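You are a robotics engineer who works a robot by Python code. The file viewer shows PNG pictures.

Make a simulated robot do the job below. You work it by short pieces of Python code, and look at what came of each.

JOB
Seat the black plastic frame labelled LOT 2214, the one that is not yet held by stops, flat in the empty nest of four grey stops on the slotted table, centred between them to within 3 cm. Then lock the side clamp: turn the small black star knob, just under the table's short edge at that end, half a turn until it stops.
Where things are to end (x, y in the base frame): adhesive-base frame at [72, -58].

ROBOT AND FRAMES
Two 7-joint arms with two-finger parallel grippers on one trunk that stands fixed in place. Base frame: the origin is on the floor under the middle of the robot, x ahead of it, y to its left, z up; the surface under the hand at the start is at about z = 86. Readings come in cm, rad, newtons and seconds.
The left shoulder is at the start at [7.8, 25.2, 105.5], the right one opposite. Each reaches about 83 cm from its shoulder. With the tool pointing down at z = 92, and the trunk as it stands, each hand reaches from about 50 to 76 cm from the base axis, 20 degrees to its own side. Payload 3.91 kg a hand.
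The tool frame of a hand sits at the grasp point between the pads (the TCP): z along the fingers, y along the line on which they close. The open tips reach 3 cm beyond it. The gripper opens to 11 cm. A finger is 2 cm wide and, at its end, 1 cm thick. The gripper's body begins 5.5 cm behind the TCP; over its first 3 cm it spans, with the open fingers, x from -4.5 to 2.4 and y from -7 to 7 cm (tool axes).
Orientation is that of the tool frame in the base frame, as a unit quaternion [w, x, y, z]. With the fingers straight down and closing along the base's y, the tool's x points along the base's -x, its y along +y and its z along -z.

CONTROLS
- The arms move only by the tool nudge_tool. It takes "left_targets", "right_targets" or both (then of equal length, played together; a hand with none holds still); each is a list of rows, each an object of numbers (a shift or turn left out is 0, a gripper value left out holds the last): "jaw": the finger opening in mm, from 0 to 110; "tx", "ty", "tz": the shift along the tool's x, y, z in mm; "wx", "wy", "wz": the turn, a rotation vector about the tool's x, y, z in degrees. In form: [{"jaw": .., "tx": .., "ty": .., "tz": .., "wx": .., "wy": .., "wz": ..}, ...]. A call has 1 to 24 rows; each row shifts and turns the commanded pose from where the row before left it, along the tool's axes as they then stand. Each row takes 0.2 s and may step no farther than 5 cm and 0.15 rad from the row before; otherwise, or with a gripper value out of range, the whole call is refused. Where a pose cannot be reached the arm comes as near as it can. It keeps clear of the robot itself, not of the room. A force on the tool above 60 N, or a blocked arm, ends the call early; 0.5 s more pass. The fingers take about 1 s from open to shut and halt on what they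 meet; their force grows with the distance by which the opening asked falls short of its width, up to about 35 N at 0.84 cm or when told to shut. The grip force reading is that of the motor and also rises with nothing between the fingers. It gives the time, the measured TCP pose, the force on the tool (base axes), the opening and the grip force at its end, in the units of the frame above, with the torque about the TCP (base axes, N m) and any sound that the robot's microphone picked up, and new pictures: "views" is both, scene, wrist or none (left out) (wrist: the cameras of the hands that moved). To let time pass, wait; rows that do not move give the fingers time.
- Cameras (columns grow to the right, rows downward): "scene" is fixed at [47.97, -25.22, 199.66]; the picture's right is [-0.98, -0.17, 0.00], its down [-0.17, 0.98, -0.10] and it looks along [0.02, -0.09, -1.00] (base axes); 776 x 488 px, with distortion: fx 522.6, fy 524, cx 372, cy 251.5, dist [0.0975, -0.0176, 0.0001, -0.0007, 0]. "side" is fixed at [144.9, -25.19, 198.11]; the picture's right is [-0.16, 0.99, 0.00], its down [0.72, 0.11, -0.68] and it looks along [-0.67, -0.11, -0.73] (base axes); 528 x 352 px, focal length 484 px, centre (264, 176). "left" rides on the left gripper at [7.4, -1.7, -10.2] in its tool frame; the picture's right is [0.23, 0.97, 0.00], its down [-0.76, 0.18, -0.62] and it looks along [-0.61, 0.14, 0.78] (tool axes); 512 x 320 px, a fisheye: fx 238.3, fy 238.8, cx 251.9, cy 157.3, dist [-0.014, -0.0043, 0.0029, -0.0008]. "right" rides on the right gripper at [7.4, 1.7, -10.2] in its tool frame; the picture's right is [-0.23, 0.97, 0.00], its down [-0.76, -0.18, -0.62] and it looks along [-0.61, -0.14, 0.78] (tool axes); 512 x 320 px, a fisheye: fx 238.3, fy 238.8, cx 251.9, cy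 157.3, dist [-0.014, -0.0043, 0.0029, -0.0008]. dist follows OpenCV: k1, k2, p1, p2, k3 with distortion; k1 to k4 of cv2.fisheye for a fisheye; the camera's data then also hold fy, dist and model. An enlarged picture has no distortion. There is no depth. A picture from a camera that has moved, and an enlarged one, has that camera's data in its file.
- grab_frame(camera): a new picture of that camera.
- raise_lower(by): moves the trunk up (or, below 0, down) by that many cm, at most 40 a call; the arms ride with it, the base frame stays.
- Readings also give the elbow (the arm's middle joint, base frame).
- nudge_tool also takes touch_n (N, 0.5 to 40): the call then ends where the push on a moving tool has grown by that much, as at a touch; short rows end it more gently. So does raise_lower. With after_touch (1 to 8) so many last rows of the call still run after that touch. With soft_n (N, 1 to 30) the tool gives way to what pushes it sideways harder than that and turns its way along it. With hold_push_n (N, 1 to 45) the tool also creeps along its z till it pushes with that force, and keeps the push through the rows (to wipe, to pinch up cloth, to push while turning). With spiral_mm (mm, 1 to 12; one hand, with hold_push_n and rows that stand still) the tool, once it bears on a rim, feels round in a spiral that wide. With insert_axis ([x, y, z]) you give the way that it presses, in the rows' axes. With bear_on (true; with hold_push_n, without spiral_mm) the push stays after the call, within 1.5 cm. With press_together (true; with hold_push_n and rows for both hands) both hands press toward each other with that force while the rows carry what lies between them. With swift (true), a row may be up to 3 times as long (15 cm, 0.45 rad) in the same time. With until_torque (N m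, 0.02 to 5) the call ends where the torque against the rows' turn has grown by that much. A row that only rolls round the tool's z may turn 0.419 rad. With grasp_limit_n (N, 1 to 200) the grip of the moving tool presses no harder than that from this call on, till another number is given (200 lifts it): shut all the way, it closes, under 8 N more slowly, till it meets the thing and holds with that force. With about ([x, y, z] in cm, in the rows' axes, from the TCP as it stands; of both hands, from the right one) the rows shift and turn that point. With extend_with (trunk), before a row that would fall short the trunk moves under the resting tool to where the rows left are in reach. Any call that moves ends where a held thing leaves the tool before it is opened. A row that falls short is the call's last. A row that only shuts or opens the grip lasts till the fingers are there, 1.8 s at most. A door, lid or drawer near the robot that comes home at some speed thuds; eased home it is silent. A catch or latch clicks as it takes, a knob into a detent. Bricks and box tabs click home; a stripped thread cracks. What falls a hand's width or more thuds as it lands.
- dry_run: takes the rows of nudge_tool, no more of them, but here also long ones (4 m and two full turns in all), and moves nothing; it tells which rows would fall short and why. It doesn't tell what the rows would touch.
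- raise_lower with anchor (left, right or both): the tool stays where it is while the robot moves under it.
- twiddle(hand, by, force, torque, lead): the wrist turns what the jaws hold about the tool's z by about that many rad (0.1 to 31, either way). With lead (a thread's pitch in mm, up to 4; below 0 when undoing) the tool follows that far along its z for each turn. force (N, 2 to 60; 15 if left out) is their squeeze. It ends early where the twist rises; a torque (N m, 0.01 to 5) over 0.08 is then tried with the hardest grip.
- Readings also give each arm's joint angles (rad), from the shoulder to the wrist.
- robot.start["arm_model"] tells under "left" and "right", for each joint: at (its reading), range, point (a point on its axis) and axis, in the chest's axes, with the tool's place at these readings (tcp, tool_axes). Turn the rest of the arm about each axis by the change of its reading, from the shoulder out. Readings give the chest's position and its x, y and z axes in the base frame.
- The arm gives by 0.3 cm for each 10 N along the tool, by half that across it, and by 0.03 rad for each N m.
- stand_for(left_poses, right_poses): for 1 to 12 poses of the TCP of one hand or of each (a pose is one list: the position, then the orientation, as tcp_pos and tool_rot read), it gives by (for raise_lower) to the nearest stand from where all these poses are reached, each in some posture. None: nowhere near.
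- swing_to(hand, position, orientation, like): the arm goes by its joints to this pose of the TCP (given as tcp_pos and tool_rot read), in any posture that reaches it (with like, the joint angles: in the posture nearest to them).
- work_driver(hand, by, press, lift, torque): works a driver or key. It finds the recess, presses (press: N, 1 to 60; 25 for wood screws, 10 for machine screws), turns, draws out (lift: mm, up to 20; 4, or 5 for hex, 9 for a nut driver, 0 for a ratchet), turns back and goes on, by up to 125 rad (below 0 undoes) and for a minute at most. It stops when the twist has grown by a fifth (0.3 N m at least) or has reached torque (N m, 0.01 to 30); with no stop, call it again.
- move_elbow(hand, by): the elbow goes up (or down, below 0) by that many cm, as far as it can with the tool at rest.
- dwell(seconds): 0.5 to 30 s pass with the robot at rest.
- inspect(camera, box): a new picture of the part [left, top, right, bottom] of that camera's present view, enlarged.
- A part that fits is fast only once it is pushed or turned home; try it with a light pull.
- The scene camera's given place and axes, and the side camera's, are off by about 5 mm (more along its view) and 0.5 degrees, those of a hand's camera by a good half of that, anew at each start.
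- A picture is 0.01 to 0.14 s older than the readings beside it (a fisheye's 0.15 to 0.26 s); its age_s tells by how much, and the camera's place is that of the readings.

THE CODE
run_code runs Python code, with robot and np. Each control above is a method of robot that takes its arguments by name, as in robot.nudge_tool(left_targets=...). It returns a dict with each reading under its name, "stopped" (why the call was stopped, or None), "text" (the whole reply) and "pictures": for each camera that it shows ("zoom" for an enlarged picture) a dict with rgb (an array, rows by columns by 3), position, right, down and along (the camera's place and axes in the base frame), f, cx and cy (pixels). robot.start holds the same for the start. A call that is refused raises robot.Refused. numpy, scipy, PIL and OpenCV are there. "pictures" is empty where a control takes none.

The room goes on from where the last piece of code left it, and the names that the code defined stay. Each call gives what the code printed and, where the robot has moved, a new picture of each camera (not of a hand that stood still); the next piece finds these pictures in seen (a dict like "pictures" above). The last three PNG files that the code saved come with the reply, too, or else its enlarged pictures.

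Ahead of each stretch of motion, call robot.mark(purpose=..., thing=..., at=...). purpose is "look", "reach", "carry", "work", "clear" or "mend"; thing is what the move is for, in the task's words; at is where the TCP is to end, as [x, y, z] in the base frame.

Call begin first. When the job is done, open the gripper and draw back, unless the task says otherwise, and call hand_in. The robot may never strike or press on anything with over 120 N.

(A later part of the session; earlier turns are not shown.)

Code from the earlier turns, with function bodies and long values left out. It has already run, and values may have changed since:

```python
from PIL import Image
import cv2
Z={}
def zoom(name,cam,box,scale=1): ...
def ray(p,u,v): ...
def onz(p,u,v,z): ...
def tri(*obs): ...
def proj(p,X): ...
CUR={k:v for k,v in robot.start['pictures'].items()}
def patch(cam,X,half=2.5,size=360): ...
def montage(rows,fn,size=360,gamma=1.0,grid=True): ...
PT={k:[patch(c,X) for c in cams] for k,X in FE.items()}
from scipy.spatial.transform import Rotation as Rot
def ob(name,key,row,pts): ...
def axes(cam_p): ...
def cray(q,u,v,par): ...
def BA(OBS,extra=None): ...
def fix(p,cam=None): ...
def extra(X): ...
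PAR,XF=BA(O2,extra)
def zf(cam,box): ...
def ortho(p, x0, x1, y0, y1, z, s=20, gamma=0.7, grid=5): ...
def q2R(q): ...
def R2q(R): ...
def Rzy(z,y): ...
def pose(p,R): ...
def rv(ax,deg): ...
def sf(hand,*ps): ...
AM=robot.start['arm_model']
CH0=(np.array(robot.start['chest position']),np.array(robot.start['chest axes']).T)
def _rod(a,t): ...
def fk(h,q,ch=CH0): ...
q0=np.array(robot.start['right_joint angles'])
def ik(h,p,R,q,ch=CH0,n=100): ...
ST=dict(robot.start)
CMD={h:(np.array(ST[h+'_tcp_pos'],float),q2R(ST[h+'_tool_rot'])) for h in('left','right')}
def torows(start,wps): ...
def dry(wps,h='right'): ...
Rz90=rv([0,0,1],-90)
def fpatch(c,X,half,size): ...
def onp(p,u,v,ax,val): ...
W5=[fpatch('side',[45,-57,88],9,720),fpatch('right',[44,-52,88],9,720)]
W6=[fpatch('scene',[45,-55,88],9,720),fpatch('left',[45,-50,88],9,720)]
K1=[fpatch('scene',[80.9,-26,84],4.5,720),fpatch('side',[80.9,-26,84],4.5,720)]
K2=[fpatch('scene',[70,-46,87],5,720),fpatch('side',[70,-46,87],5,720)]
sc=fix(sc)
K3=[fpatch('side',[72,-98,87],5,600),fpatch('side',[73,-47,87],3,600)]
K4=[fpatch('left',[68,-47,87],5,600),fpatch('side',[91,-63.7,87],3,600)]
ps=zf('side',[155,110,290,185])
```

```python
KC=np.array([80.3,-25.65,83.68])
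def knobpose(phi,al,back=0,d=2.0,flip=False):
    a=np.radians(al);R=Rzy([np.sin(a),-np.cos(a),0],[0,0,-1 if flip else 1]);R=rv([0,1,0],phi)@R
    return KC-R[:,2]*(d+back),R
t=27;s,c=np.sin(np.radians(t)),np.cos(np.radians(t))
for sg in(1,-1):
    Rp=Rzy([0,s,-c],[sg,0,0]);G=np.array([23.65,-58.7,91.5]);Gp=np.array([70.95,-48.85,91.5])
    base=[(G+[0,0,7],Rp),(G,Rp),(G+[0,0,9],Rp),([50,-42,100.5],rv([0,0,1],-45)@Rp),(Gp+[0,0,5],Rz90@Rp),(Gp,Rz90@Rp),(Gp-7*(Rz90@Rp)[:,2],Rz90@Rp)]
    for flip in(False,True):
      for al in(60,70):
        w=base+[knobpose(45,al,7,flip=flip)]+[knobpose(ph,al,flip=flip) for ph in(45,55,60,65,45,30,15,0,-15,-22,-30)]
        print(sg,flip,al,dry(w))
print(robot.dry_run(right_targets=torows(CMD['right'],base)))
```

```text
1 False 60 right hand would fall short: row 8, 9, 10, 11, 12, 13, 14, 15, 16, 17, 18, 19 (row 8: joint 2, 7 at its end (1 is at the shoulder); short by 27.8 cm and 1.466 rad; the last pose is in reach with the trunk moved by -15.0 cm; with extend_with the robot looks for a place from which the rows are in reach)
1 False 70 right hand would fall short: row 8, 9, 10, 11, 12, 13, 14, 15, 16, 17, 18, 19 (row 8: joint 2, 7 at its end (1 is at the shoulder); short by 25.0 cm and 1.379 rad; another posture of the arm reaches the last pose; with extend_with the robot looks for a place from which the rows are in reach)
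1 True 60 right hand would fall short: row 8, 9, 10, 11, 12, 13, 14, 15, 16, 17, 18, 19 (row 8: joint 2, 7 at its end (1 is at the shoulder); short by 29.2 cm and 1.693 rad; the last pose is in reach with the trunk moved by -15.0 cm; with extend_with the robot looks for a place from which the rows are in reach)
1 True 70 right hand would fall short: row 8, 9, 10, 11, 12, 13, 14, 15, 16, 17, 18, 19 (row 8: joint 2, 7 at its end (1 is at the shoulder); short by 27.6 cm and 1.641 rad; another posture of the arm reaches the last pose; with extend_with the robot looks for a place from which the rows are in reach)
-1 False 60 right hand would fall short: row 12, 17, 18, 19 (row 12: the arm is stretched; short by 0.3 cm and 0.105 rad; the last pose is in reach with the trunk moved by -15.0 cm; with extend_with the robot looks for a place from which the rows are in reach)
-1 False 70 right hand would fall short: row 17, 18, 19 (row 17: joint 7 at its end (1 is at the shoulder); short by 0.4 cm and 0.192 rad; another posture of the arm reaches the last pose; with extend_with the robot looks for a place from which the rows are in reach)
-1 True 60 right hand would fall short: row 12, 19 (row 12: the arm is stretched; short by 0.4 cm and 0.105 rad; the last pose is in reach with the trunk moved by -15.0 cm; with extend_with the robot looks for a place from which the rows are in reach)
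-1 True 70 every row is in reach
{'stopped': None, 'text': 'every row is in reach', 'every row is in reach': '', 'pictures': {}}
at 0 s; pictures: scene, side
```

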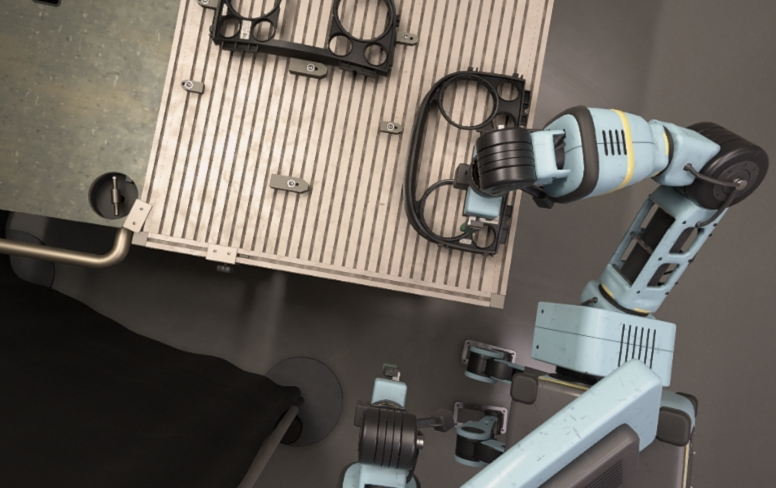

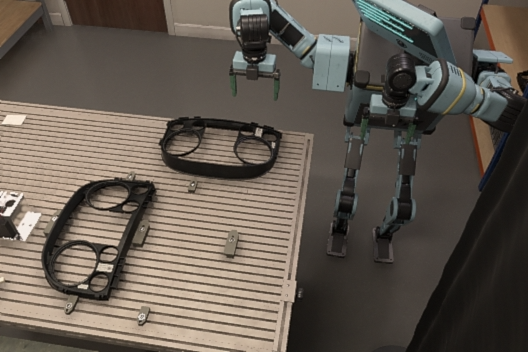

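```python
from scipy.spatial.transform import Slerp
def interp(a,b,n):
    S=Slerp([0,1],Rot.from_matrix([a[1],b[1]]));return [(np.array(a[0])*(1-u)+np.array(b[0])*u,S(u).as_matrix()) for u in np.arange(1,n+1)/n]
def sim(wps,q,start,ch=CH0,n=10):
    a=start
    for w in wps:
        for p,R in interp(a,w,n): q,e1,e2=ik('right',p,R,q,ch)
        P=fk('right',q,ch)[2];print(np.array(w[0]),q,'elbow',P[3],'wrist',P[5],round(e1,2),round(e2,3));a=w
    return q
Rp=Rzy([0,s,-c],[-1,0,0])
base=[(G+[0,0,7],Rp),(G,Rp),(G+[0,0,9],Rp),([50,-42,100.5],rv([0,0,1],-45)@Rp),(Gp+[0,0,5],Rz90@Rp),(Gp,Rz90@Rp),(Gp-7*(Rz90@Rp)[:,2],Rz90@Rp)]
w=base+[knobpose(45,65,7)]+[knobpose(ph,65) for ph in(55,45,30,15,0,-15,-25)]
sim(w,q0,CMD['right'])
def sols(p,R,n=60,ch=CH0):
    rng=np.random.default_rng(0);out=[];m=AM['right']
    for i in range(n):
        q,e1,e2=ik('right',np.array(p),R,rng.uniform(m['range'][:,0],m['range'][:,1]),ch)
        if e1<.05 and e2<.005: out.append((q,fk('right',q,ch)[2][3]))
    return sorted(out,key=lambda t:t[1][2])
for q,e in sols(G,Rp): print(q,e)
```

```text
[ 23.65 -58.7   98.5 ] [ 1.9   2.05 -1.16  1.73  2.18 -1.86 -1.75] elbow [ -4.46 -55.97 109.66] wrist [ 23.65 -67.33 115.43] 0.0 0.0
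[ 23.65 -58.7   91.5 ] [ 1.91  2.07 -1.37  1.77  2.13 -1.67 -1.84] elbow [ -4.98 -55.83 109.1 ] wrist [ 23.65 -67.33 108.43] 0.0 0.0
[ 23.65 -58.7  100.5 ] [ 1.9   2.04 -1.1   1.71  2.2  -1.91 -1.72] elbow [ -4.07 -56.1  109.8 ] wrist [ 23.65 -67.33 117.43] 0.0 0.0
[ 50.  -42.  100.5] [ 1.86  1.36 -0.88  1.81  1.77 -1.55 -0.32] elbow [ 17.29 -57.24 104.72] wrist [ 43.9  -48.1  117.43] 0.0 0.0
[ 70.95 -48.85  96.5 ] [ 2.04  0.81 -1.03  0.93  1.2  -1.43  0.04] elbow [ 32.8  -47.41 104.53] wrist [ 62.32 -48.85 113.43] 0.0 0.0
[ 70.95 -48.85  91.5 ] [ 1.94  0.83 -1.03  0.97  1.2  -1.34  0.06] elbow [ 32.11 -47.94 102.15] wrist [ 62.32 -48.85 108.43] 0.0 0.0
[ 67.77 -48.85  97.74] [ 2.01  0.92 -1.01  1.13  1.23 -1.48  0.13] elbow [ 30.14 -50.06 104.17] wrist [ 59.14 -48.85 114.67] 0.0 0.0
[ 74.53 -21.85  89.45] [ 1.79  0.31 -1.06  1.23  0.26 -1.56  2.42] elbow [ 38.86 -32.92  95.67] wrist [ 62.36 -13.81 101.62] 0.0 0.0
[ 79.26 -24.8   85.16] [ 1.88  0.14 -1.05  0.67  0.36 -1.34  2.2 ] elbow [ 40.43 -27.41  98.32] wrist [ 69.38 -16.77  99.27] 0.0 0.0
[ 79.02 -24.8   84.96] [ 1.8   0.24 -1.07  0.91  0.25 -1.31  2.38] elbow [ 39.34 -30.69  95.69] wrist [ 66.84 -16.77  97.14] 0.0 0.0
[ 78.73 -24.8   84.59] [ 1.7   0.33 -1.12  1.09  0.02 -1.22  2.65] elbow [ 37.75 -33.29  92.91] wrist [ 63.82 -16.77  93.2 ] 0.0 0.0
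[ 78.55 -24.8   84.15] [ 1.63  0.35 -1.16  1.13 -0.27 -1.14  2.94] elbow [ 36.48 -34.12  90.7 ] wrist [ 61.92 -16.77  88.61] 0.0 0.0
[ 78.49 -24.8   83.68] [ 1.31  0.1  -0.5   1.06 -1.05 -0.82  2.97] elbow [ 32.2  -27.08  82.63] wrist [ 61.27 -16.77  83.68] 0.0 0.0
[ 78.55 -24.8   83.21] [ 1.32  0.05 -0.49  0.85 -1.57 -0.82  2.97] elbow [ 32.54 -25.56  82.92] wrist [ 61.85 -16.77  78.84] 0.08 0.569
[ 78.66 -24.8   82.91] [ 1.46  0.07 -0.81  0.58 -1.57 -1.04  2.97] elbow [ 34.98 -25.26  85.93] wrist [ 62.88 -16.79  75.79] 0.17 0.959
[-0.55  1.08  1.45  1.77 -1.23  1.98  1.45] [ -3.64 -56.    99.5 ]
[ 2.59  2.06 -1.69  1.77  1.91 -1.98 -1.69] [ -3.65 -56.01  99.54]
[-0.55  1.08  1.45  1.77  1.91 -1.98 -1.69] [ -3.65 -56.01  99.54]
[-0.55  1.08  1.45  1.77  1.91 -1.98 -1.69] [ -3.65 -56.01  99.54]
[-0.55  1.08  1.45  1.77 -1.23  1.98  1.45] [ -3.65 -56.    99.54]
[ 2.59  2.06 -1.69  1.78 -1.23  1.98  1.45] [ -3.65 -56.    99.54]
[-0.55  1.08  1.45  1.77 -1.23  1.98  1.45] [ -3.65 -56.    99.54]
[-0.55  1.08  1.45  1.77 -1.23  1.98  1.45] [ -3.65 -56.    99.54]
[-0.55  1.08  1.45  1.77 -1.23  1.98  1.45] [ -3.65 -56.    99.54]
[-0.55  1.08  1.45  1.77 -1.23  1.98  1.45] [ -3.65 -56.    99.54]
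[-0.55  1.08  1.45  1.77 -1.23  1.98  1.45] [ -3.65 -56.    99.54]
[-0.6   1.09  1.47  1.77 -1.21  1.95  1.44] [ -3.88 -56.04 100.21]
[-0.64  1.09  1.49  1.77  1.94 -1.94 -1.7 ] [ -4.01 -56.06 100.66]
[ 2.49  2.05 -1.65  1.77  1.94 -1.93 -1.71] [ -4.07 -56.07 100.85]
[ 2.35  2.05 -1.58  1.78 -1.16  1.87  1.41] [ -4.55 -56.11 102.8 ]
[-0.82  1.09  1.58  1.77  1.99 -1.85 -1.74] [ -4.62 -56.11 103.22]
[ 2.24  2.05 -1.53  1.77  2.02 -1.82 -1.76] [ -4.81 -56.1  104.38]
[ 2.17  2.05 -1.5   1.78 -1.1   1.79  1.37] [ -4.91 -56.07 105.24]
[-1.12  1.08  1.72  1.77  2.09 -1.72 -1.81] [ -5.02 -55.96 107.45]
[ 2.21  0.37  1.52  1.77 -1.91 -1.98  2.51] [ 37.77 -39.9  107.74]
[ 2.21  0.37  1.52  1.77 -1.91 -1.98  2.51] [ 37.77 -39.9  107.74]
[ 2.21  0.37  1.52  1.77 -1.91 -1.98  2.51] [ 37.77 -39.9  107.74]
[ 2.21  0.37  1.52  1.77 -1.91 -1.98  2.51] [ 37.77 -39.9  107.74]
[ 2.21  0.37  1.52  1.77  1.23  1.98 -0.63] [ 37.77 -39.9  107.74]
[ 2.21  0.37  1.52  1.77  1.23  1.98 -0.63] [ 37.77 -39.9  107.74]
[ 2.21  0.37  1.52  1.77  1.23  1.98 -0.63] [ 37.77 -39.9  107.74]
[ 2.21  0.37  1.52  1.77  1.23  1.98 -0.63] [ 37.77 -39.9  107.74]
[ 2.27  0.36  1.54  1.77  1.19  1.92 -0.61] [ 37.64 -39.83 109.34]
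[ 2.53  0.37  1.67  1.77  1.03  1.69 -0.49] [ 35.66 -40.07 116.48]
[ 2.79  0.41  1.78  1.77 -2.31 -1.48  2.8 ] [ 31.72 -41.11 122.57]
[ 0.9   2.3  -1.08  1.78 -0.45  1.23  0.82] [  2.62 -51.86 124.89]
at 0 s; pictures: none, as the robot has not moved
```

```python
def show(r):
    for k in('clock','stopped','right_tcp_pos','right_tool_rot','right_contact_force','right_torque','right_finger_gap','right_grasp_force','right_joint angles','right_elbow','chest position'):
        if k in r: print(k,r[k])
    for k in r:
        if 'sound' in k or 'heard' in k: print(k,r[k])
def meas(r,h='right'): return np.array(r[h+'_tcp_pos'],float),q2R(r[h+'_tool_rot'])
def go(wps,h='right',**kw):
    global ST
    r=robot.nudge_tool(**{h+'_targets':torows(CMD[h],wps)},**kw);ST=r
    CMD[h]=meas(r,h) if r['stopped'] else (np.array(wps[-1][0],float),wps[-1][1])
    m=meas(r,h);print('err',m[0]-wps[-1][0],np.degrees(Rot.from_matrix(m[1]@wps[-1][1].T).as_rotvec()))
    return r
def ease(n,a=.25):
    u=(np.arange(n)+.5)/n;v=np.minimum(1,np.minimum(u,1-u)/a);return np.cumsum(v)/v.sum()
def bez(P,u):
    P=[np.array(p,float) for p in P]
    while len(P)>1: P=[a*(1-u)+b*u for a,b in zip(P[:-1],P[1:])]
    return P[0]
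def slerp(Ra,Rb,u): return Ra@Rot.from_rotvec(Rot.from_matrix(Ra.T@Rb).as_rotvec()*u).as_matrix()
def chk(w,h='right'):
    rows=torows(CMD[h],w);print(len(rows),'rows; max step',max(np.linalg.norm([r['tx'],r['ty'],r['tz']]) for r in rows),max(np.linalg.norm([r['wx'],r['wy'],r['wz']]) for r in rows));t=dry(w,h);print(t);return t.startswith('every')
PRE=G-7.5*Rp[:,2]
p0,R0=CMD['right']
w=[(bez([p0,PRE-7*Rp[:,2],PRE],u),slerp(R0,Rp,u),110-65*u) for u in ease(16)]
if chk(w):
    robot.mark(purpose='reach',thing='black plastic frame LOT 2214',at=[float(v) for v in G])
    r=go(w);print(r['text'])
```

```text
16 rows; max step 32.10496435786361 7.7512898672866
every row is in reach
err [-0.13  0.07  0.06] [ 0.07 -0.1   0.06]
clock: 3.7
left_tcp_pos: [42.53, -7.61, 110.51]
left_tool_rot: [0.0, -0.001, 1.0, 0.0]
left_contact_force: [0.6, 0.5, -0.5]
left_torque: [0.01, -0.02, -0.04]
left_finger_gap: 10.99
left_grasp_force: 0.1
left_joint angles: [2.513, -0.047, -1.265, 1.363, -1.246, 1.911, -1.618]
left_elbow: [38.28, 20.88, 118.42]
right_tcp_pos: [23.52, -62.03, 98.24]
right_tool_rot: [-0.166, 0.688, -0.687, -0.165]
right_contact_force: [0.5, -0.3, -0.5]
right_torque: [0.02, 0.01, 0.01]
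right_finger_gap: 4.53
right_grasp_force: 0.0
right_joint angles: [1.717, 2.046, -1.101, 1.59, 2.208, -1.826, -1.901]
right_elbow: [-3.29, -56.01, 111.91]
right joints allow a turn about the tool's z of: [5.411, -1.222]
trunk travel left (down, up): [-31.7, 19.7]
chest position: [6.17, 0.01, 106.53]
chest axes: [[0.8418, -0.0001, -0.5398], [0.0, 1.0, 0.0], [0.5398, 0.0, 0.8418]]
at 4 s; pictures: scene, right, side
```

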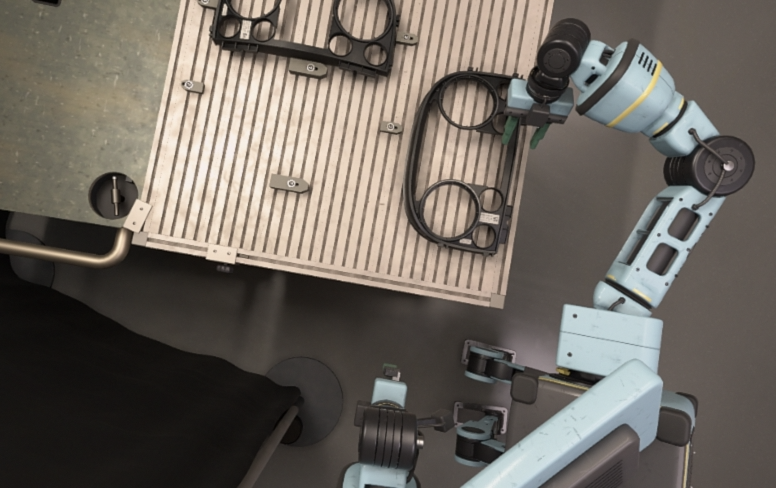

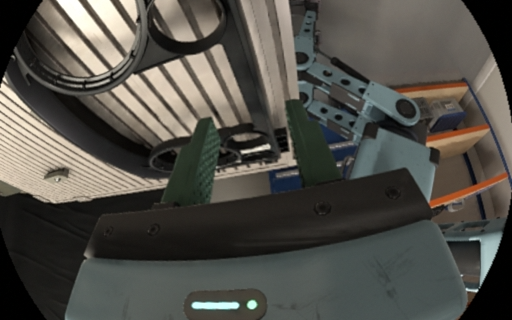

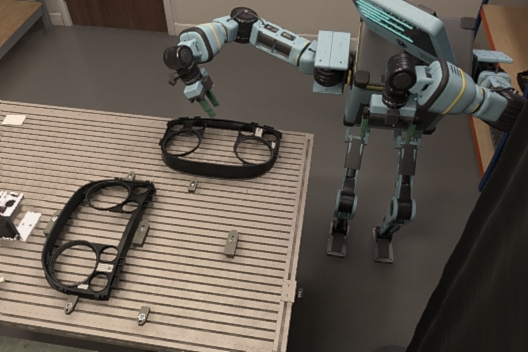

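```python
CUR.update(seen)
def mark(q,pts,col=(255,255,0),r=2):
    q=dict(q);im=q['rgb'].copy()
    for u,v in proj(q,pts): cv2.circle(im,(int(u),int(v)),r,col,-1)
    q['rgb']=im;return q
V=[fpatch('right',[23.65,-58,90.5],7,720),fpatch('scene',[23.65,-56,90.5],9,720)]
pts=[[x,y,z] for x,z in((22.75,91.3),(24.47,90.85)) for y in(-62,-60,-58,-56,-54)]+[[24.46,-63.74,90.5],[24.47,-52.26,90.6]]
montage([[mark(q,pts) for q in V]],'w.png',720,gamma=.5,grid=False)
FR0=zf('scene',[395,60,540,260]);SD0=zf('side',[155,110,290,185])
Image.fromarray(ortho(FR0,18,50,-80,-34,90,25,.6)).save('o1.png')
```

```text
at 4 s; pictures: w.png, o1.png
```

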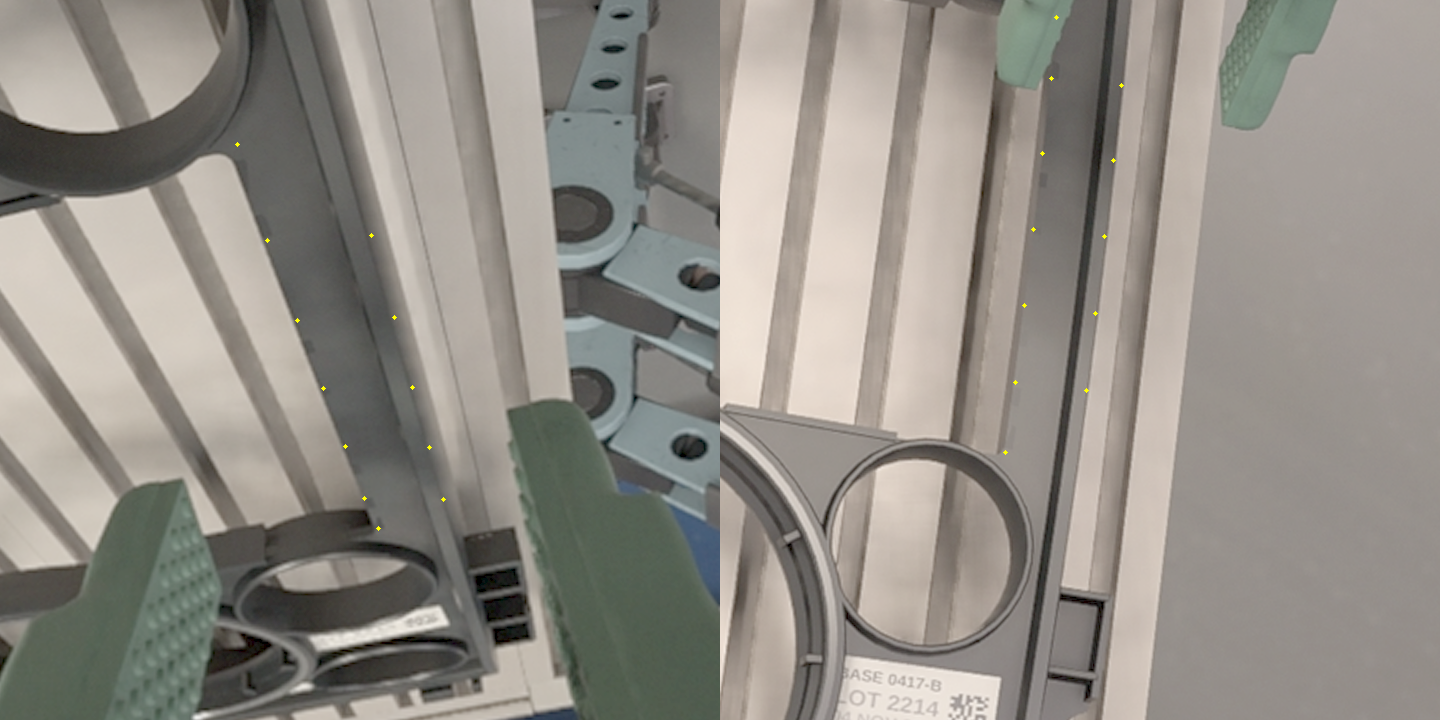

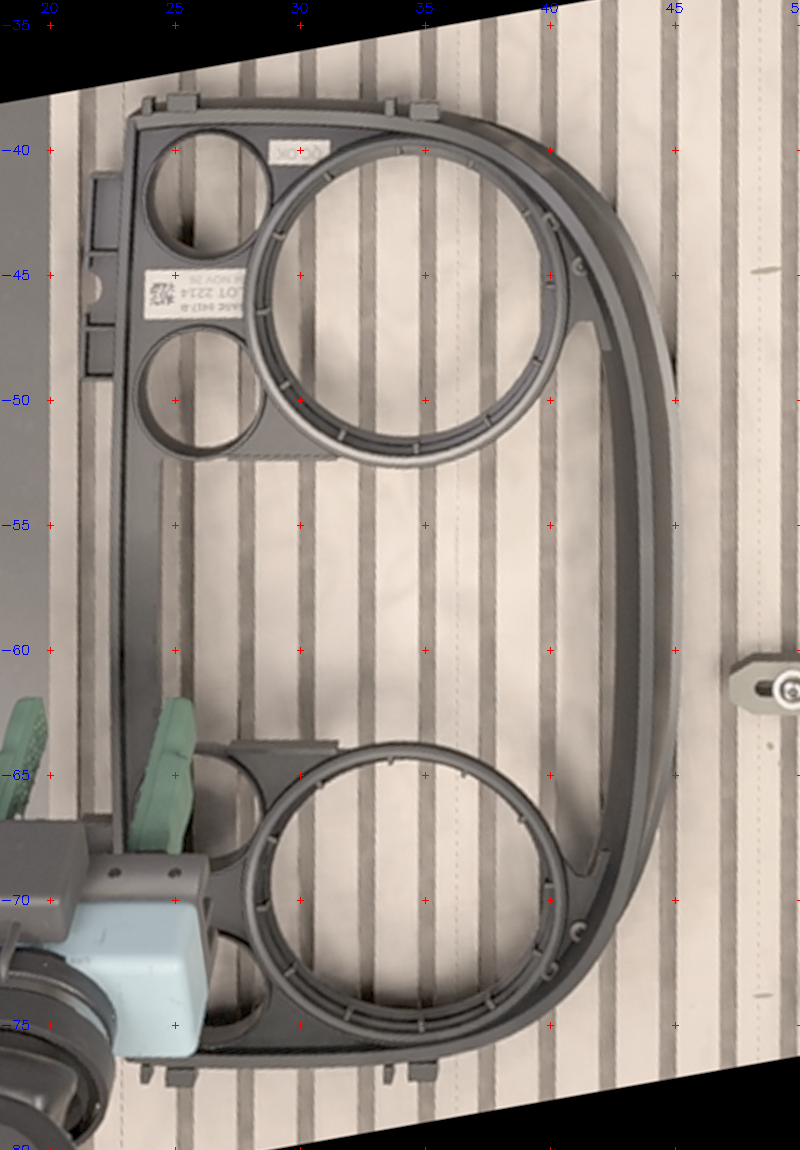

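```python
G=np.array([23.68,-58.7,91.35])
p0,R0=CMD['right']
w=[(bez([p0,G],u),Rp,45-13*u) for u in ease(5,.35)]+[(G,Rp,32),(G,Rp,0)]
r=go(w);show(r)
```

```text
err [-0.16  0.1   0.15] [-0.01 -0.1  -0.27]
clock 5.7
stopped None
right_tcp_pos [23.52, -58.6, 91.5]
right_tool_rot [0.166, -0.686, 0.689, 0.164]
right_contact_force [-0.3, -0.1, 1.0]
right_torque [0.04, 0.0, 0.03]
right_finger_gap 1.86
right_grasp_force 34.7
right_joint angles [1.735, 2.093, -1.306, 1.782, 2.197, -1.587, -1.887]
right_elbow [-4.54, -55.68, 111.81]
chest position [6.16, 0.02, 106.53]
at 6 s; pictures: scene, right, side
```

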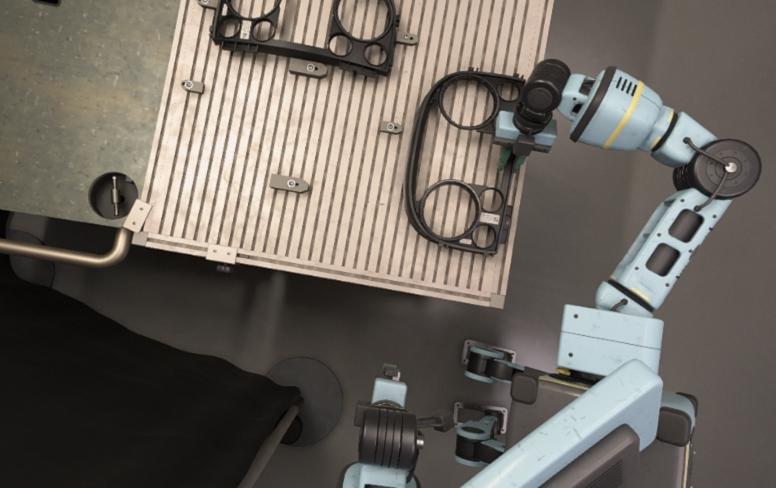

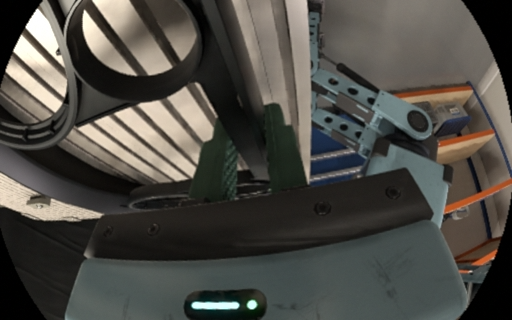

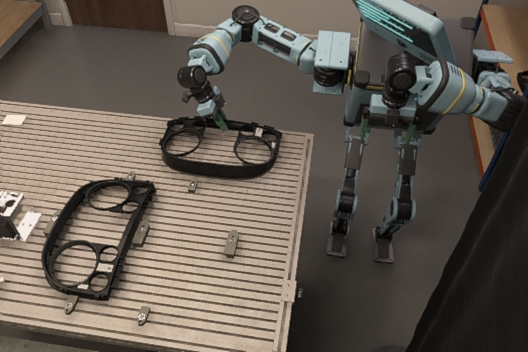

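```python
CUR.update(seen)
GM=meas(r);H0=seen['right'];HZ0=zf('right',[0,0,330,220]);FR1=zf('scene',[395,60,540,260]);SD1=zf('side',[155,110,290,185])
robot.mark(purpose='carry',thing='black plastic frame LOT 2214',at=[71.0,-48.8,91.4])
w=[(G+np.array([.5,.5,7.5])*u,Rp) for u in ease(6,.4)]
r=go(w);show(r)
HZ1=zf('right',[0,0,330,220])
montage([[HZ0,HZ1]],'w.png',512,gamma=.6,grid=False)
```

```text
err [0.07 0.01 0.14] [ 0.07 -0.14  0.22]
clock 7.5
stopped None
right_tcp_pos [24.25, -58.19, 98.99]
right_tool_rot [-0.166, 0.689, -0.686, -0.165]
right_contact_force [-0.5, 0.4, -2.5]
right_torque [-0.03, 0.27, -0.01]
right_finger_gap 1.86
right_grasp_force 35.1
right_joint angles [1.714, 2.08, -1.07, 1.737, 2.257, -1.773, -1.789]
right_elbow [-4.29, -55.53, 112.76]
chest position [6.18, 0.0, 106.52]
at 7 s; pictures: scene, right, side, w.png
```

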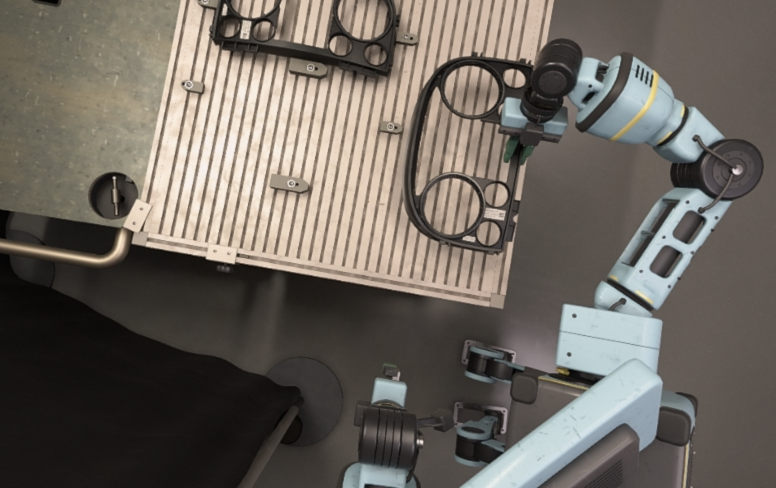

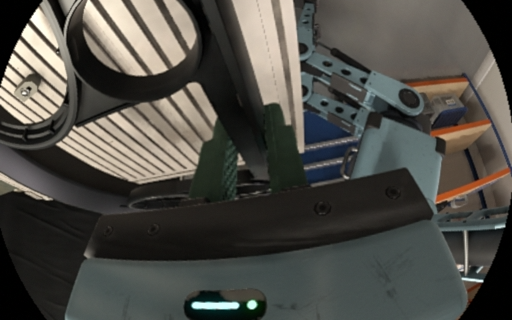

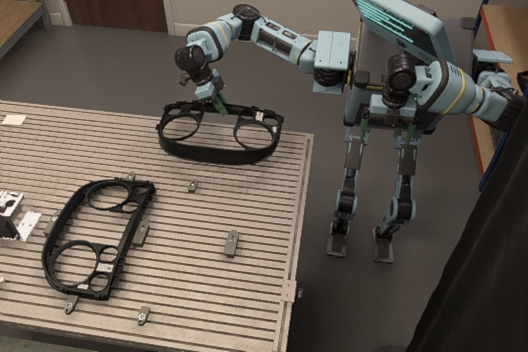

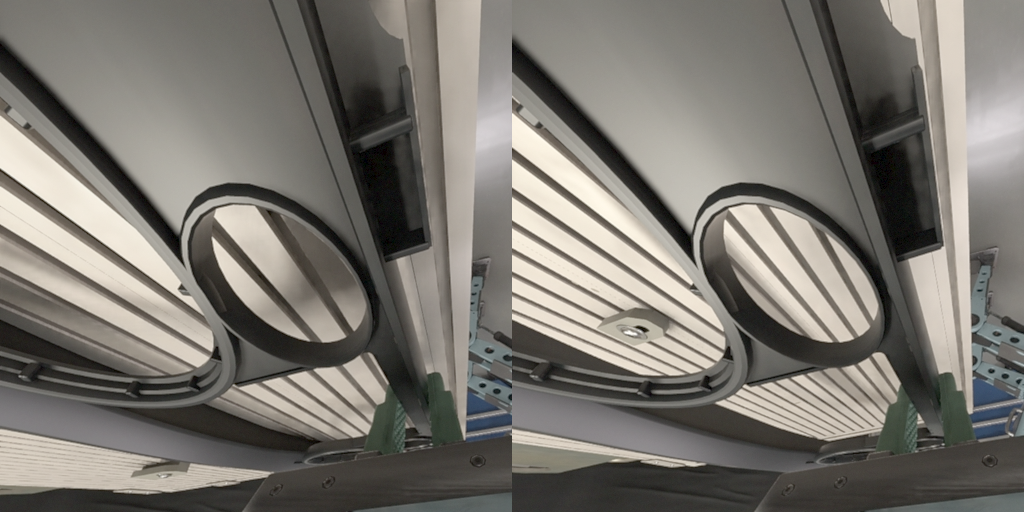

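```python
CUR.update(seen)
def reg(a,b):
    f=lambda im: cv2.GaussianBlur(np.minimum(cv2.cvtColor(im,cv2.COLOR_RGB2GRAY),125).astype(np.float32),(0,0),1.5)
    M=np.eye(2,3,dtype=np.float32);cc,M=cv2.findTransformECC(f(a),f(b),M,cv2.MOTION_EUCLIDEAN,(3,200,1e-6));c=np.array([a.shape[1]/2,a.shape[0]/2,1]);return cc,(M@c-c[:2])*[1,-1],-np.degrees(np.arctan2(M[1,0],M[0,0]))
cc,d,ang=reg(ortho(FR0,31,46,-79,-37,90,25,.6,0),ortho(FR1,31,46,-79,-37,90,25,.6,0));print('shift at closing',cc,d/25,ang)
FC=np.array([33.98+d[0]/25,-58+d[1]/25,85.8]);NC=np.array([71.68,-59.19,85.8])
rel=GM[0]-FC;Rpl=Rz90@GM[1];Gp=NC+Rz90@rel;print(Gp)
p0,R0=CMD['right'];c0=p0-rel
w=[]
for u in ease(20,.3):
    ur=min(1,u/.97)
    cpos=bez([c0,c0+[10,7,3],NC+[-5,2,13],NC+[0,0,3.2]],u)
    w.append((cpos+rv([0,0,1],-90*ur)@rel,slerp(R0,Rpl,ur)))
print(np.array([x[0] for x in w]))
if chk(w):
    r=go(w);show(r)
```

```text
shift at closing 0.9960675658063806 [-0.06 -0.01] -0.08707195
[ 71.09 -48.79  91.5 ]
[[ 24.35 -57.98  98.9 ]
 [ 24.9  -57.32  99.06]
 [ 25.88 -56.29  99.33]
 [ 27.37 -54.95  99.69]
 [ 29.51 -53.42 100.13]
 [ 32.41 -51.82 100.61]
 [ 35.87 -50.4  101.05]
 [ 39.56 -49.29 101.38]
 [ 43.44 -48.46 101.56]
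 [ 47.41 -47.9  101.57]
 [ 51.4  -47.57 101.39]
 [ 55.35 -47.45 100.99]
 [ 59.17 -47.49 100.33]
 [ 62.78 -47.69  99.4 ]
 [ 65.84 -47.96  98.29]
 [ 68.13 -48.23  97.17]
 [ 69.75 -48.46  96.17]
 [ 70.71 -48.64  95.38]
 [ 71.   -48.75  94.87]
 [ 71.09 -48.79  94.7 ]]
20 rows; max step 40.134444917072365 6.647590345966136
every row is in reach
err [ 0.02 -0.15  0.  ] [-0.02 -0.3  -0.22]
clock 11.7
stopped None
right_tcp_pos [71.11, -48.94, 94.7]
right_tool_rot [0.236, 0.004, 0.972, -0.002]
right_contact_force [-0.6, 0.3, -2.5]
right_torque [0.23, 0.01, -0.03]
right_finger_gap 1.86
right_grasp_force 35.0
right_joint angles [1.915, 0.759, -0.799, 0.941, 1.033, -1.466, 0.023]
right_elbow [33.41, -46.43, 101.87]
chest position [6.2, 0.0, 106.52]
at 12 s; pictures: scene, right, side
```

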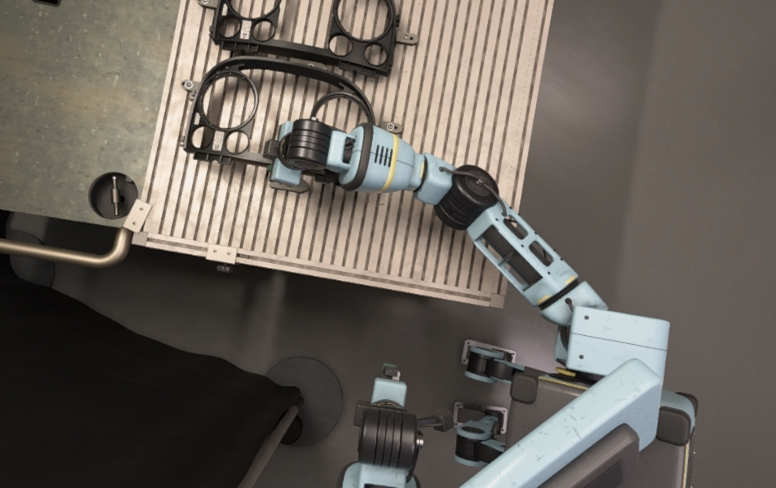

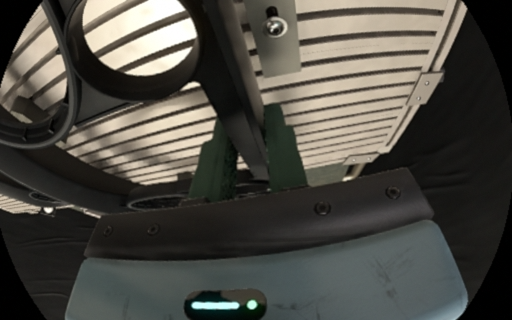

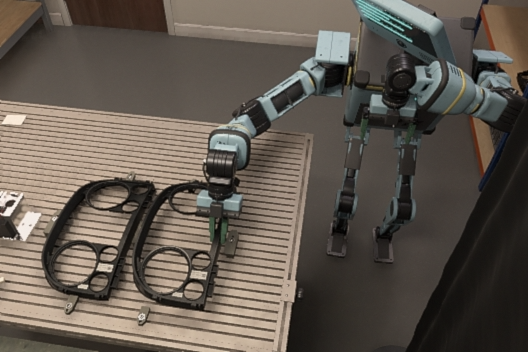

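```python
CUR.update(seen)
M=meas(r);Rd=M[1]@GM[1].T
def held(X): return (np.atleast_2d(X)+[-.06,0,0]-GM[0])@Rd.T+M[0]
fe=np.array([XF[k] for k in('QC1','QC2','QC3','lot1','lot2')])
fl=np.array([[45.19,y,85.9] for y in(-60,-59,-58,-57,-56)]);wl=np.array([[22.75,y,86.4] for y in range(-64,-51,2)])
allp=held(np.r_[fe,fl,wl]);print(held(fe),held(fl)[2],held(wl)[3])
V1=[fpatch(c,held([27,-43,89])[0],5,600) for c in('scene','side')]
V2=[fpatch('scene',held([45.2,-58,86])[0],5,600),fpatch('right',[70,-47.8,88.5],5,600)]
V3=[fpatch('side',[76,-47.8,88.5],5,600),fpatch('side',[91,-63,88.5],5,600)]
montage([[mark(q,allp) for q in V] for V in (V1,V2)],'w.png',600,gamma=.5,grid=False)
montage([[mark(q,allp) for q in V3]],'w2.png',600,gamma=.5,grid=False)
```

```text
[[ 89.87 -53.96  91.68]
 [ 89.85 -56.36  91.65]
 [ 88.96 -53.95  91.91]
 [ 84.82 -49.15  92.85]
 [ 82.95 -49.17  93.18]] [ 71.65 -70.55  89.11] [ 71.74 -48.11  89.6 ]
at 12 s; pictures: w.png, w2.png
```

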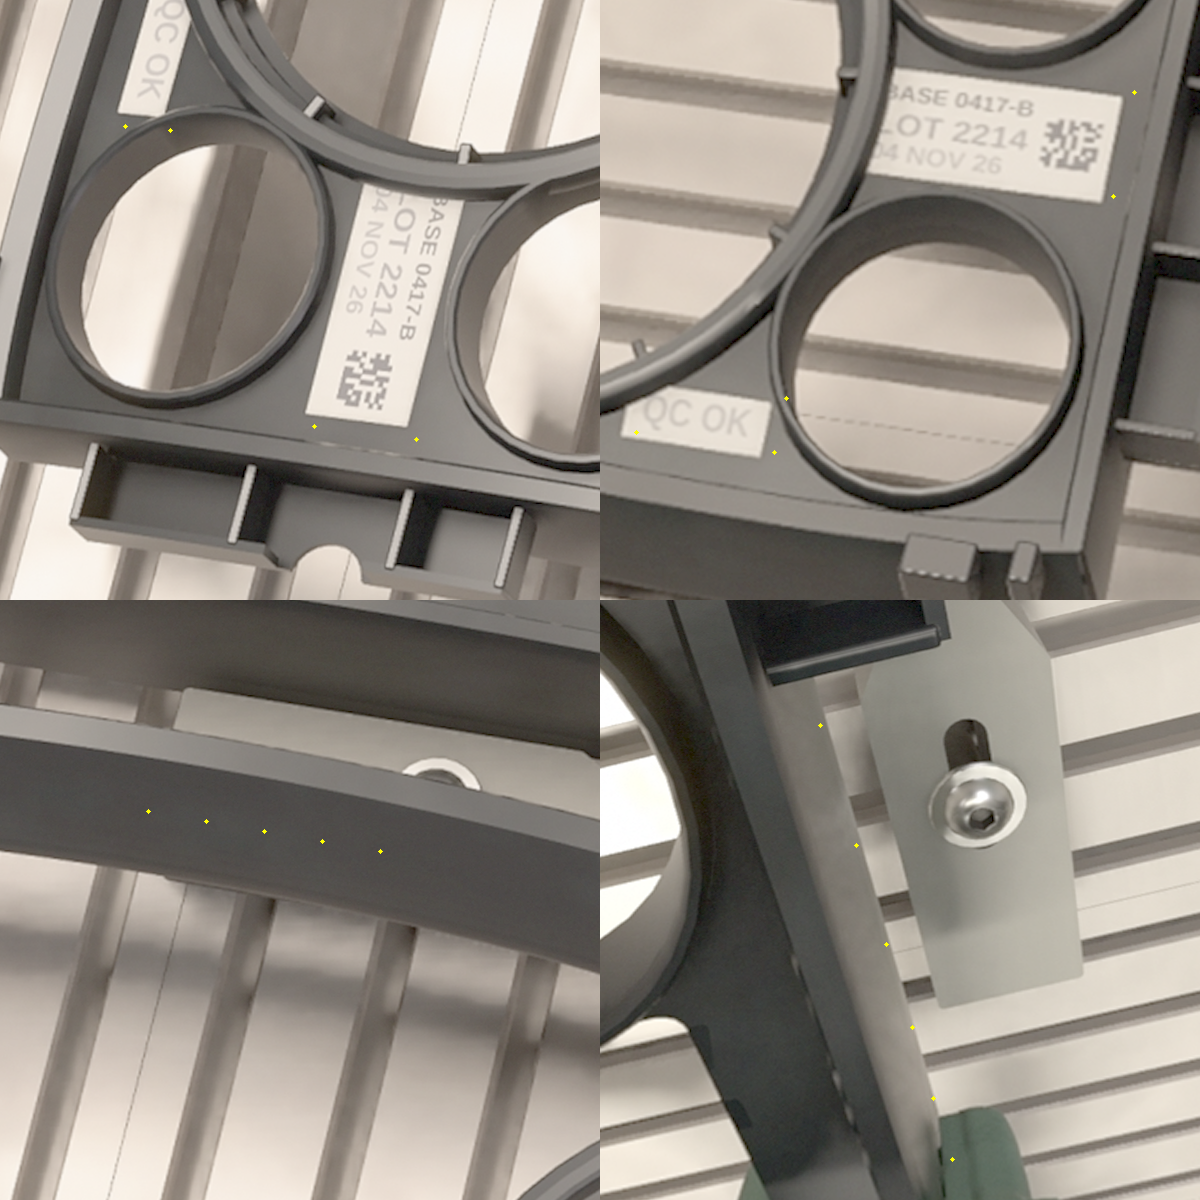

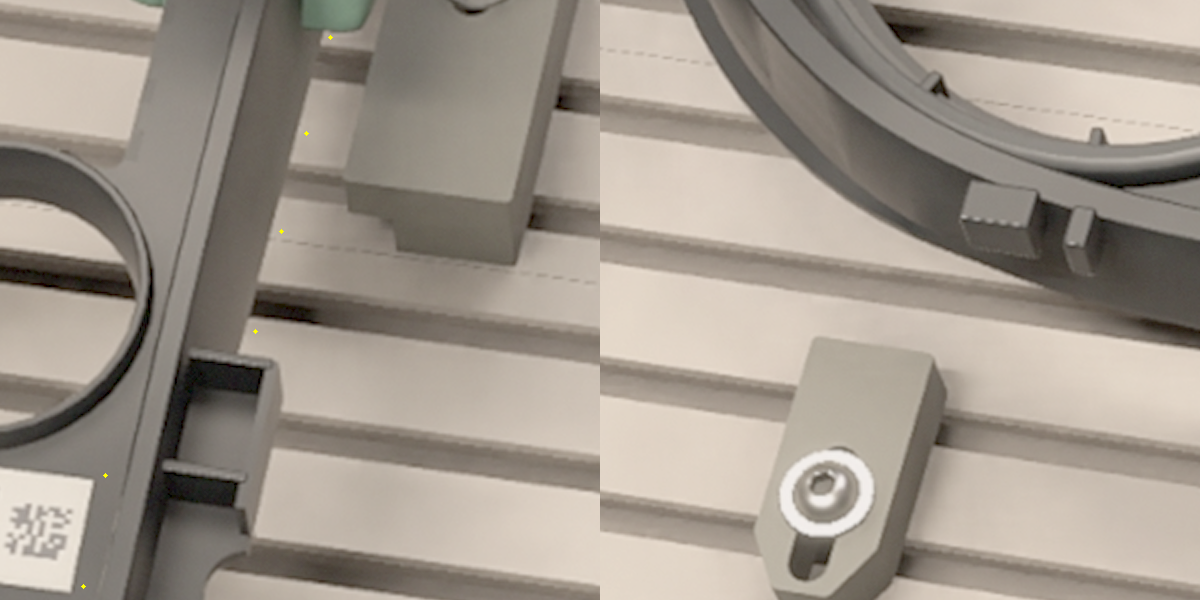

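```python
now={'lot1':tri((V1[0],306,413),(V1[1],503,201))[0],'lot2':tri((V1[0],409,426),(V1[1],523,96))[0],'QC1':tri((V1[0],118,113),(V1[1],162,457))[0]}
for k in now: print(k,now[k],now[k]-held(XF[k])[0])
SCn=zf('scene',[170,40,400,190]);SDn=zf('side',[120,170,250,320])
def vp(z,X,half=2,size=360):
    dist=np.linalg.norm(np.array(X)-z['position'])
    al=(np.array(X)-z['position'])/dist; rt=z['right']-al*(z['right']@al); rt/=np.linalg.norm(rt); dn=np.cross(al,rt)
    q=dict(position=z['position'],right=rt,down=dn,along=al,f=size/2/half*dist,cx=size/2,cy=size/2)
    uu,vv=np.meshgrid(np.arange(size)+.5,np.arange(size)+.5)
    D=((uu-q['cx'])/q['f'])[...,None]*rt+((vv-q['cy'])/q['f'])[...,None]*dn+al
    m=proj(z,D.reshape(-1,3)+z['position']).reshape(size,size,2).astype(np.float32)-0.5
    q['rgb']=cv2.remap(z['rgb'],m[...,0],m[...,1],cv2.INTER_CUBIC);return q
BS=[[41.15,-44.7,90.2],[41.1,-71.2,90.2]]
BV=[[vp(FR1,b),vp(fix(Z['r1']),b),fpatch('scene',held(b)[0],2,360),fpatch('side',held(b)[0],2,360)] for b in BS]
montage(BV,'w.png',360,gamma=.5)
print('stop C in hand cam',onz(V2[1],342,408,87.82),onz(V2[1],484,375,87.82),onz(V2[1],262,108,87.82))
print('curved top outer',onz(V2[0],300,153,91.35+3.2),'pred',held([44.27,-58,91.35]))
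```

```text
lot1 [ 84.99 -49.31  92.96] [ 0.17 -0.15  0.11]
lot2 [ 83.1  -49.34  93.26] [ 0.15 -0.17  0.08]
QC1 [ 90.03 -54.13  91.76] [ 0.16 -0.17  0.08]
stop C in hand cam [ 73.34 -47.63  87.82] [ 73.34 -44.79  87.82] [ 66.58 -47.6   87.82]
curved top outer [ 70.23 -69.75  94.55] pred [[ 71.63 -69.63  94.56]]
at 12 s; pictures: w.png
```

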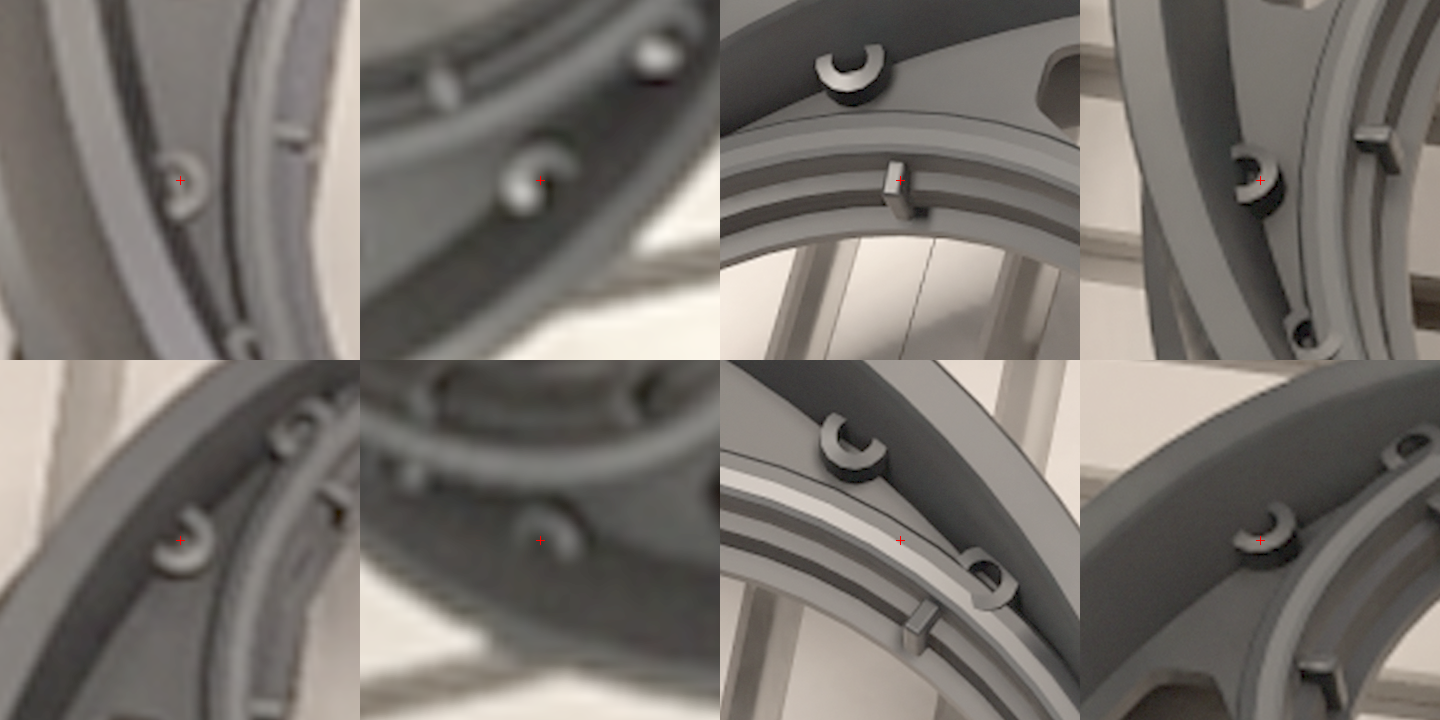

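```python
b0=[tri((BV[0][0],176,187),(BV[0][1],180,177)),tri((BV[1][0],180,182),(BV[1][1],184,178))]
b1=[tri((BV[0][2],130,60),(BV[0][3],165,173)),tri((BV[1][2],134,80),(BV[1][3],182,167))]
print(b0,b1,held([b[0] for b in b0]),sep='\n')
d0=b0[0][0]-b0[1][0];d1=b1[0][0]-b1[1][0]
print('yaw0',np.degrees(np.arctan2(d0[1],d0[0])),'yaw1',np.degrees(np.arctan2(d1[1],d1[0])),'pitch',np.degrees(d0[2]/26.5),np.degrees(d1[2]/26.5),'mid',(b1[0][0]+b1[1][0])/2)
```

```text
[(array([ 41.18, -44.67,  90.03]), [0.03, 0.03]), (array([ 41.1 , -71.18,  90.16]), [0.01, 0.01])]
[(array([ 85.07, -66.83,  93.25]), [0.0, 0.0]), (array([ 58.39, -66.51,  93.09]), [0.01, 0.01])]
[[ 84.98 -66.59  93.31]
 [ 58.47 -66.41  93.3 ]]
yaw0 89.83399463950671 yaw1 -0.6811805925268988 pitch -0.2732766266526976 0.3530623623463285 mid [ 71.73 -66.67  93.17]
at 12 s; pictures: none, as the robot has not moved
```

```python
p0,R0=CMD['right'];R1=rv([0,1,0],.35)@rv([0,0,1],.55)@R0
pxy=p0+[-.2,.26,0]
w=[(np.r_[pxy[:2],z],R1) for z in(94.3,93.9,93.4,92.9,92.4,92.0,91.75,91.55,91.4,91.3)]
r=go(w,touch_n=5);print(r['text'])
```

```text
err [ 0.01 -0.08  0.12] [-0.12 -0.43 -0.33]
clock: 13.9
left_tcp_pos: [42.52, -7.62, 110.52]
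left_tool_rot: [0.0, -0.001, 1.0, 0.0]
left_contact_force: [-0.6, 0.4, 0.6]
left_torque: [-0.02, 0.04, -0.01]
left_finger_gap: 10.99
left_grasp_force: 0.0
left_joint angles: [2.513, -0.047, -1.265, 1.363, -1.246, 1.911, -1.618]
left_elbow: [38.28, 20.88, 118.42]
right_tcp_pos: [70.9, -48.61, 91.42]
right_tool_rot: [0.234, 0.0, 0.972, -0.002]
right_contact_force: [-0.7, 0.8, 1.2]
right_torque: [0.22, -0.29, -0.03]
right_finger_gap: 1.86
right_grasp_force: 34.6
right_joint angles: [1.84, 0.773, -0.791, 0.977, 1.033, -1.419, 0.031]
right_elbow: [32.51, -47.03, 100.05]
right joints allow a turn about the tool's z of: [3.665, -2.967]
trunk travel left (down, up): [-31.7, 19.7]
chest position: [6.16, 0.01, 106.53]
chest axes: [[0.8419, 0.0, -0.5397], [0.0, 1.0, 0.0], [0.5397, 0.0, 0.8419]]
at 14 s; pictures: scene, right, side
```

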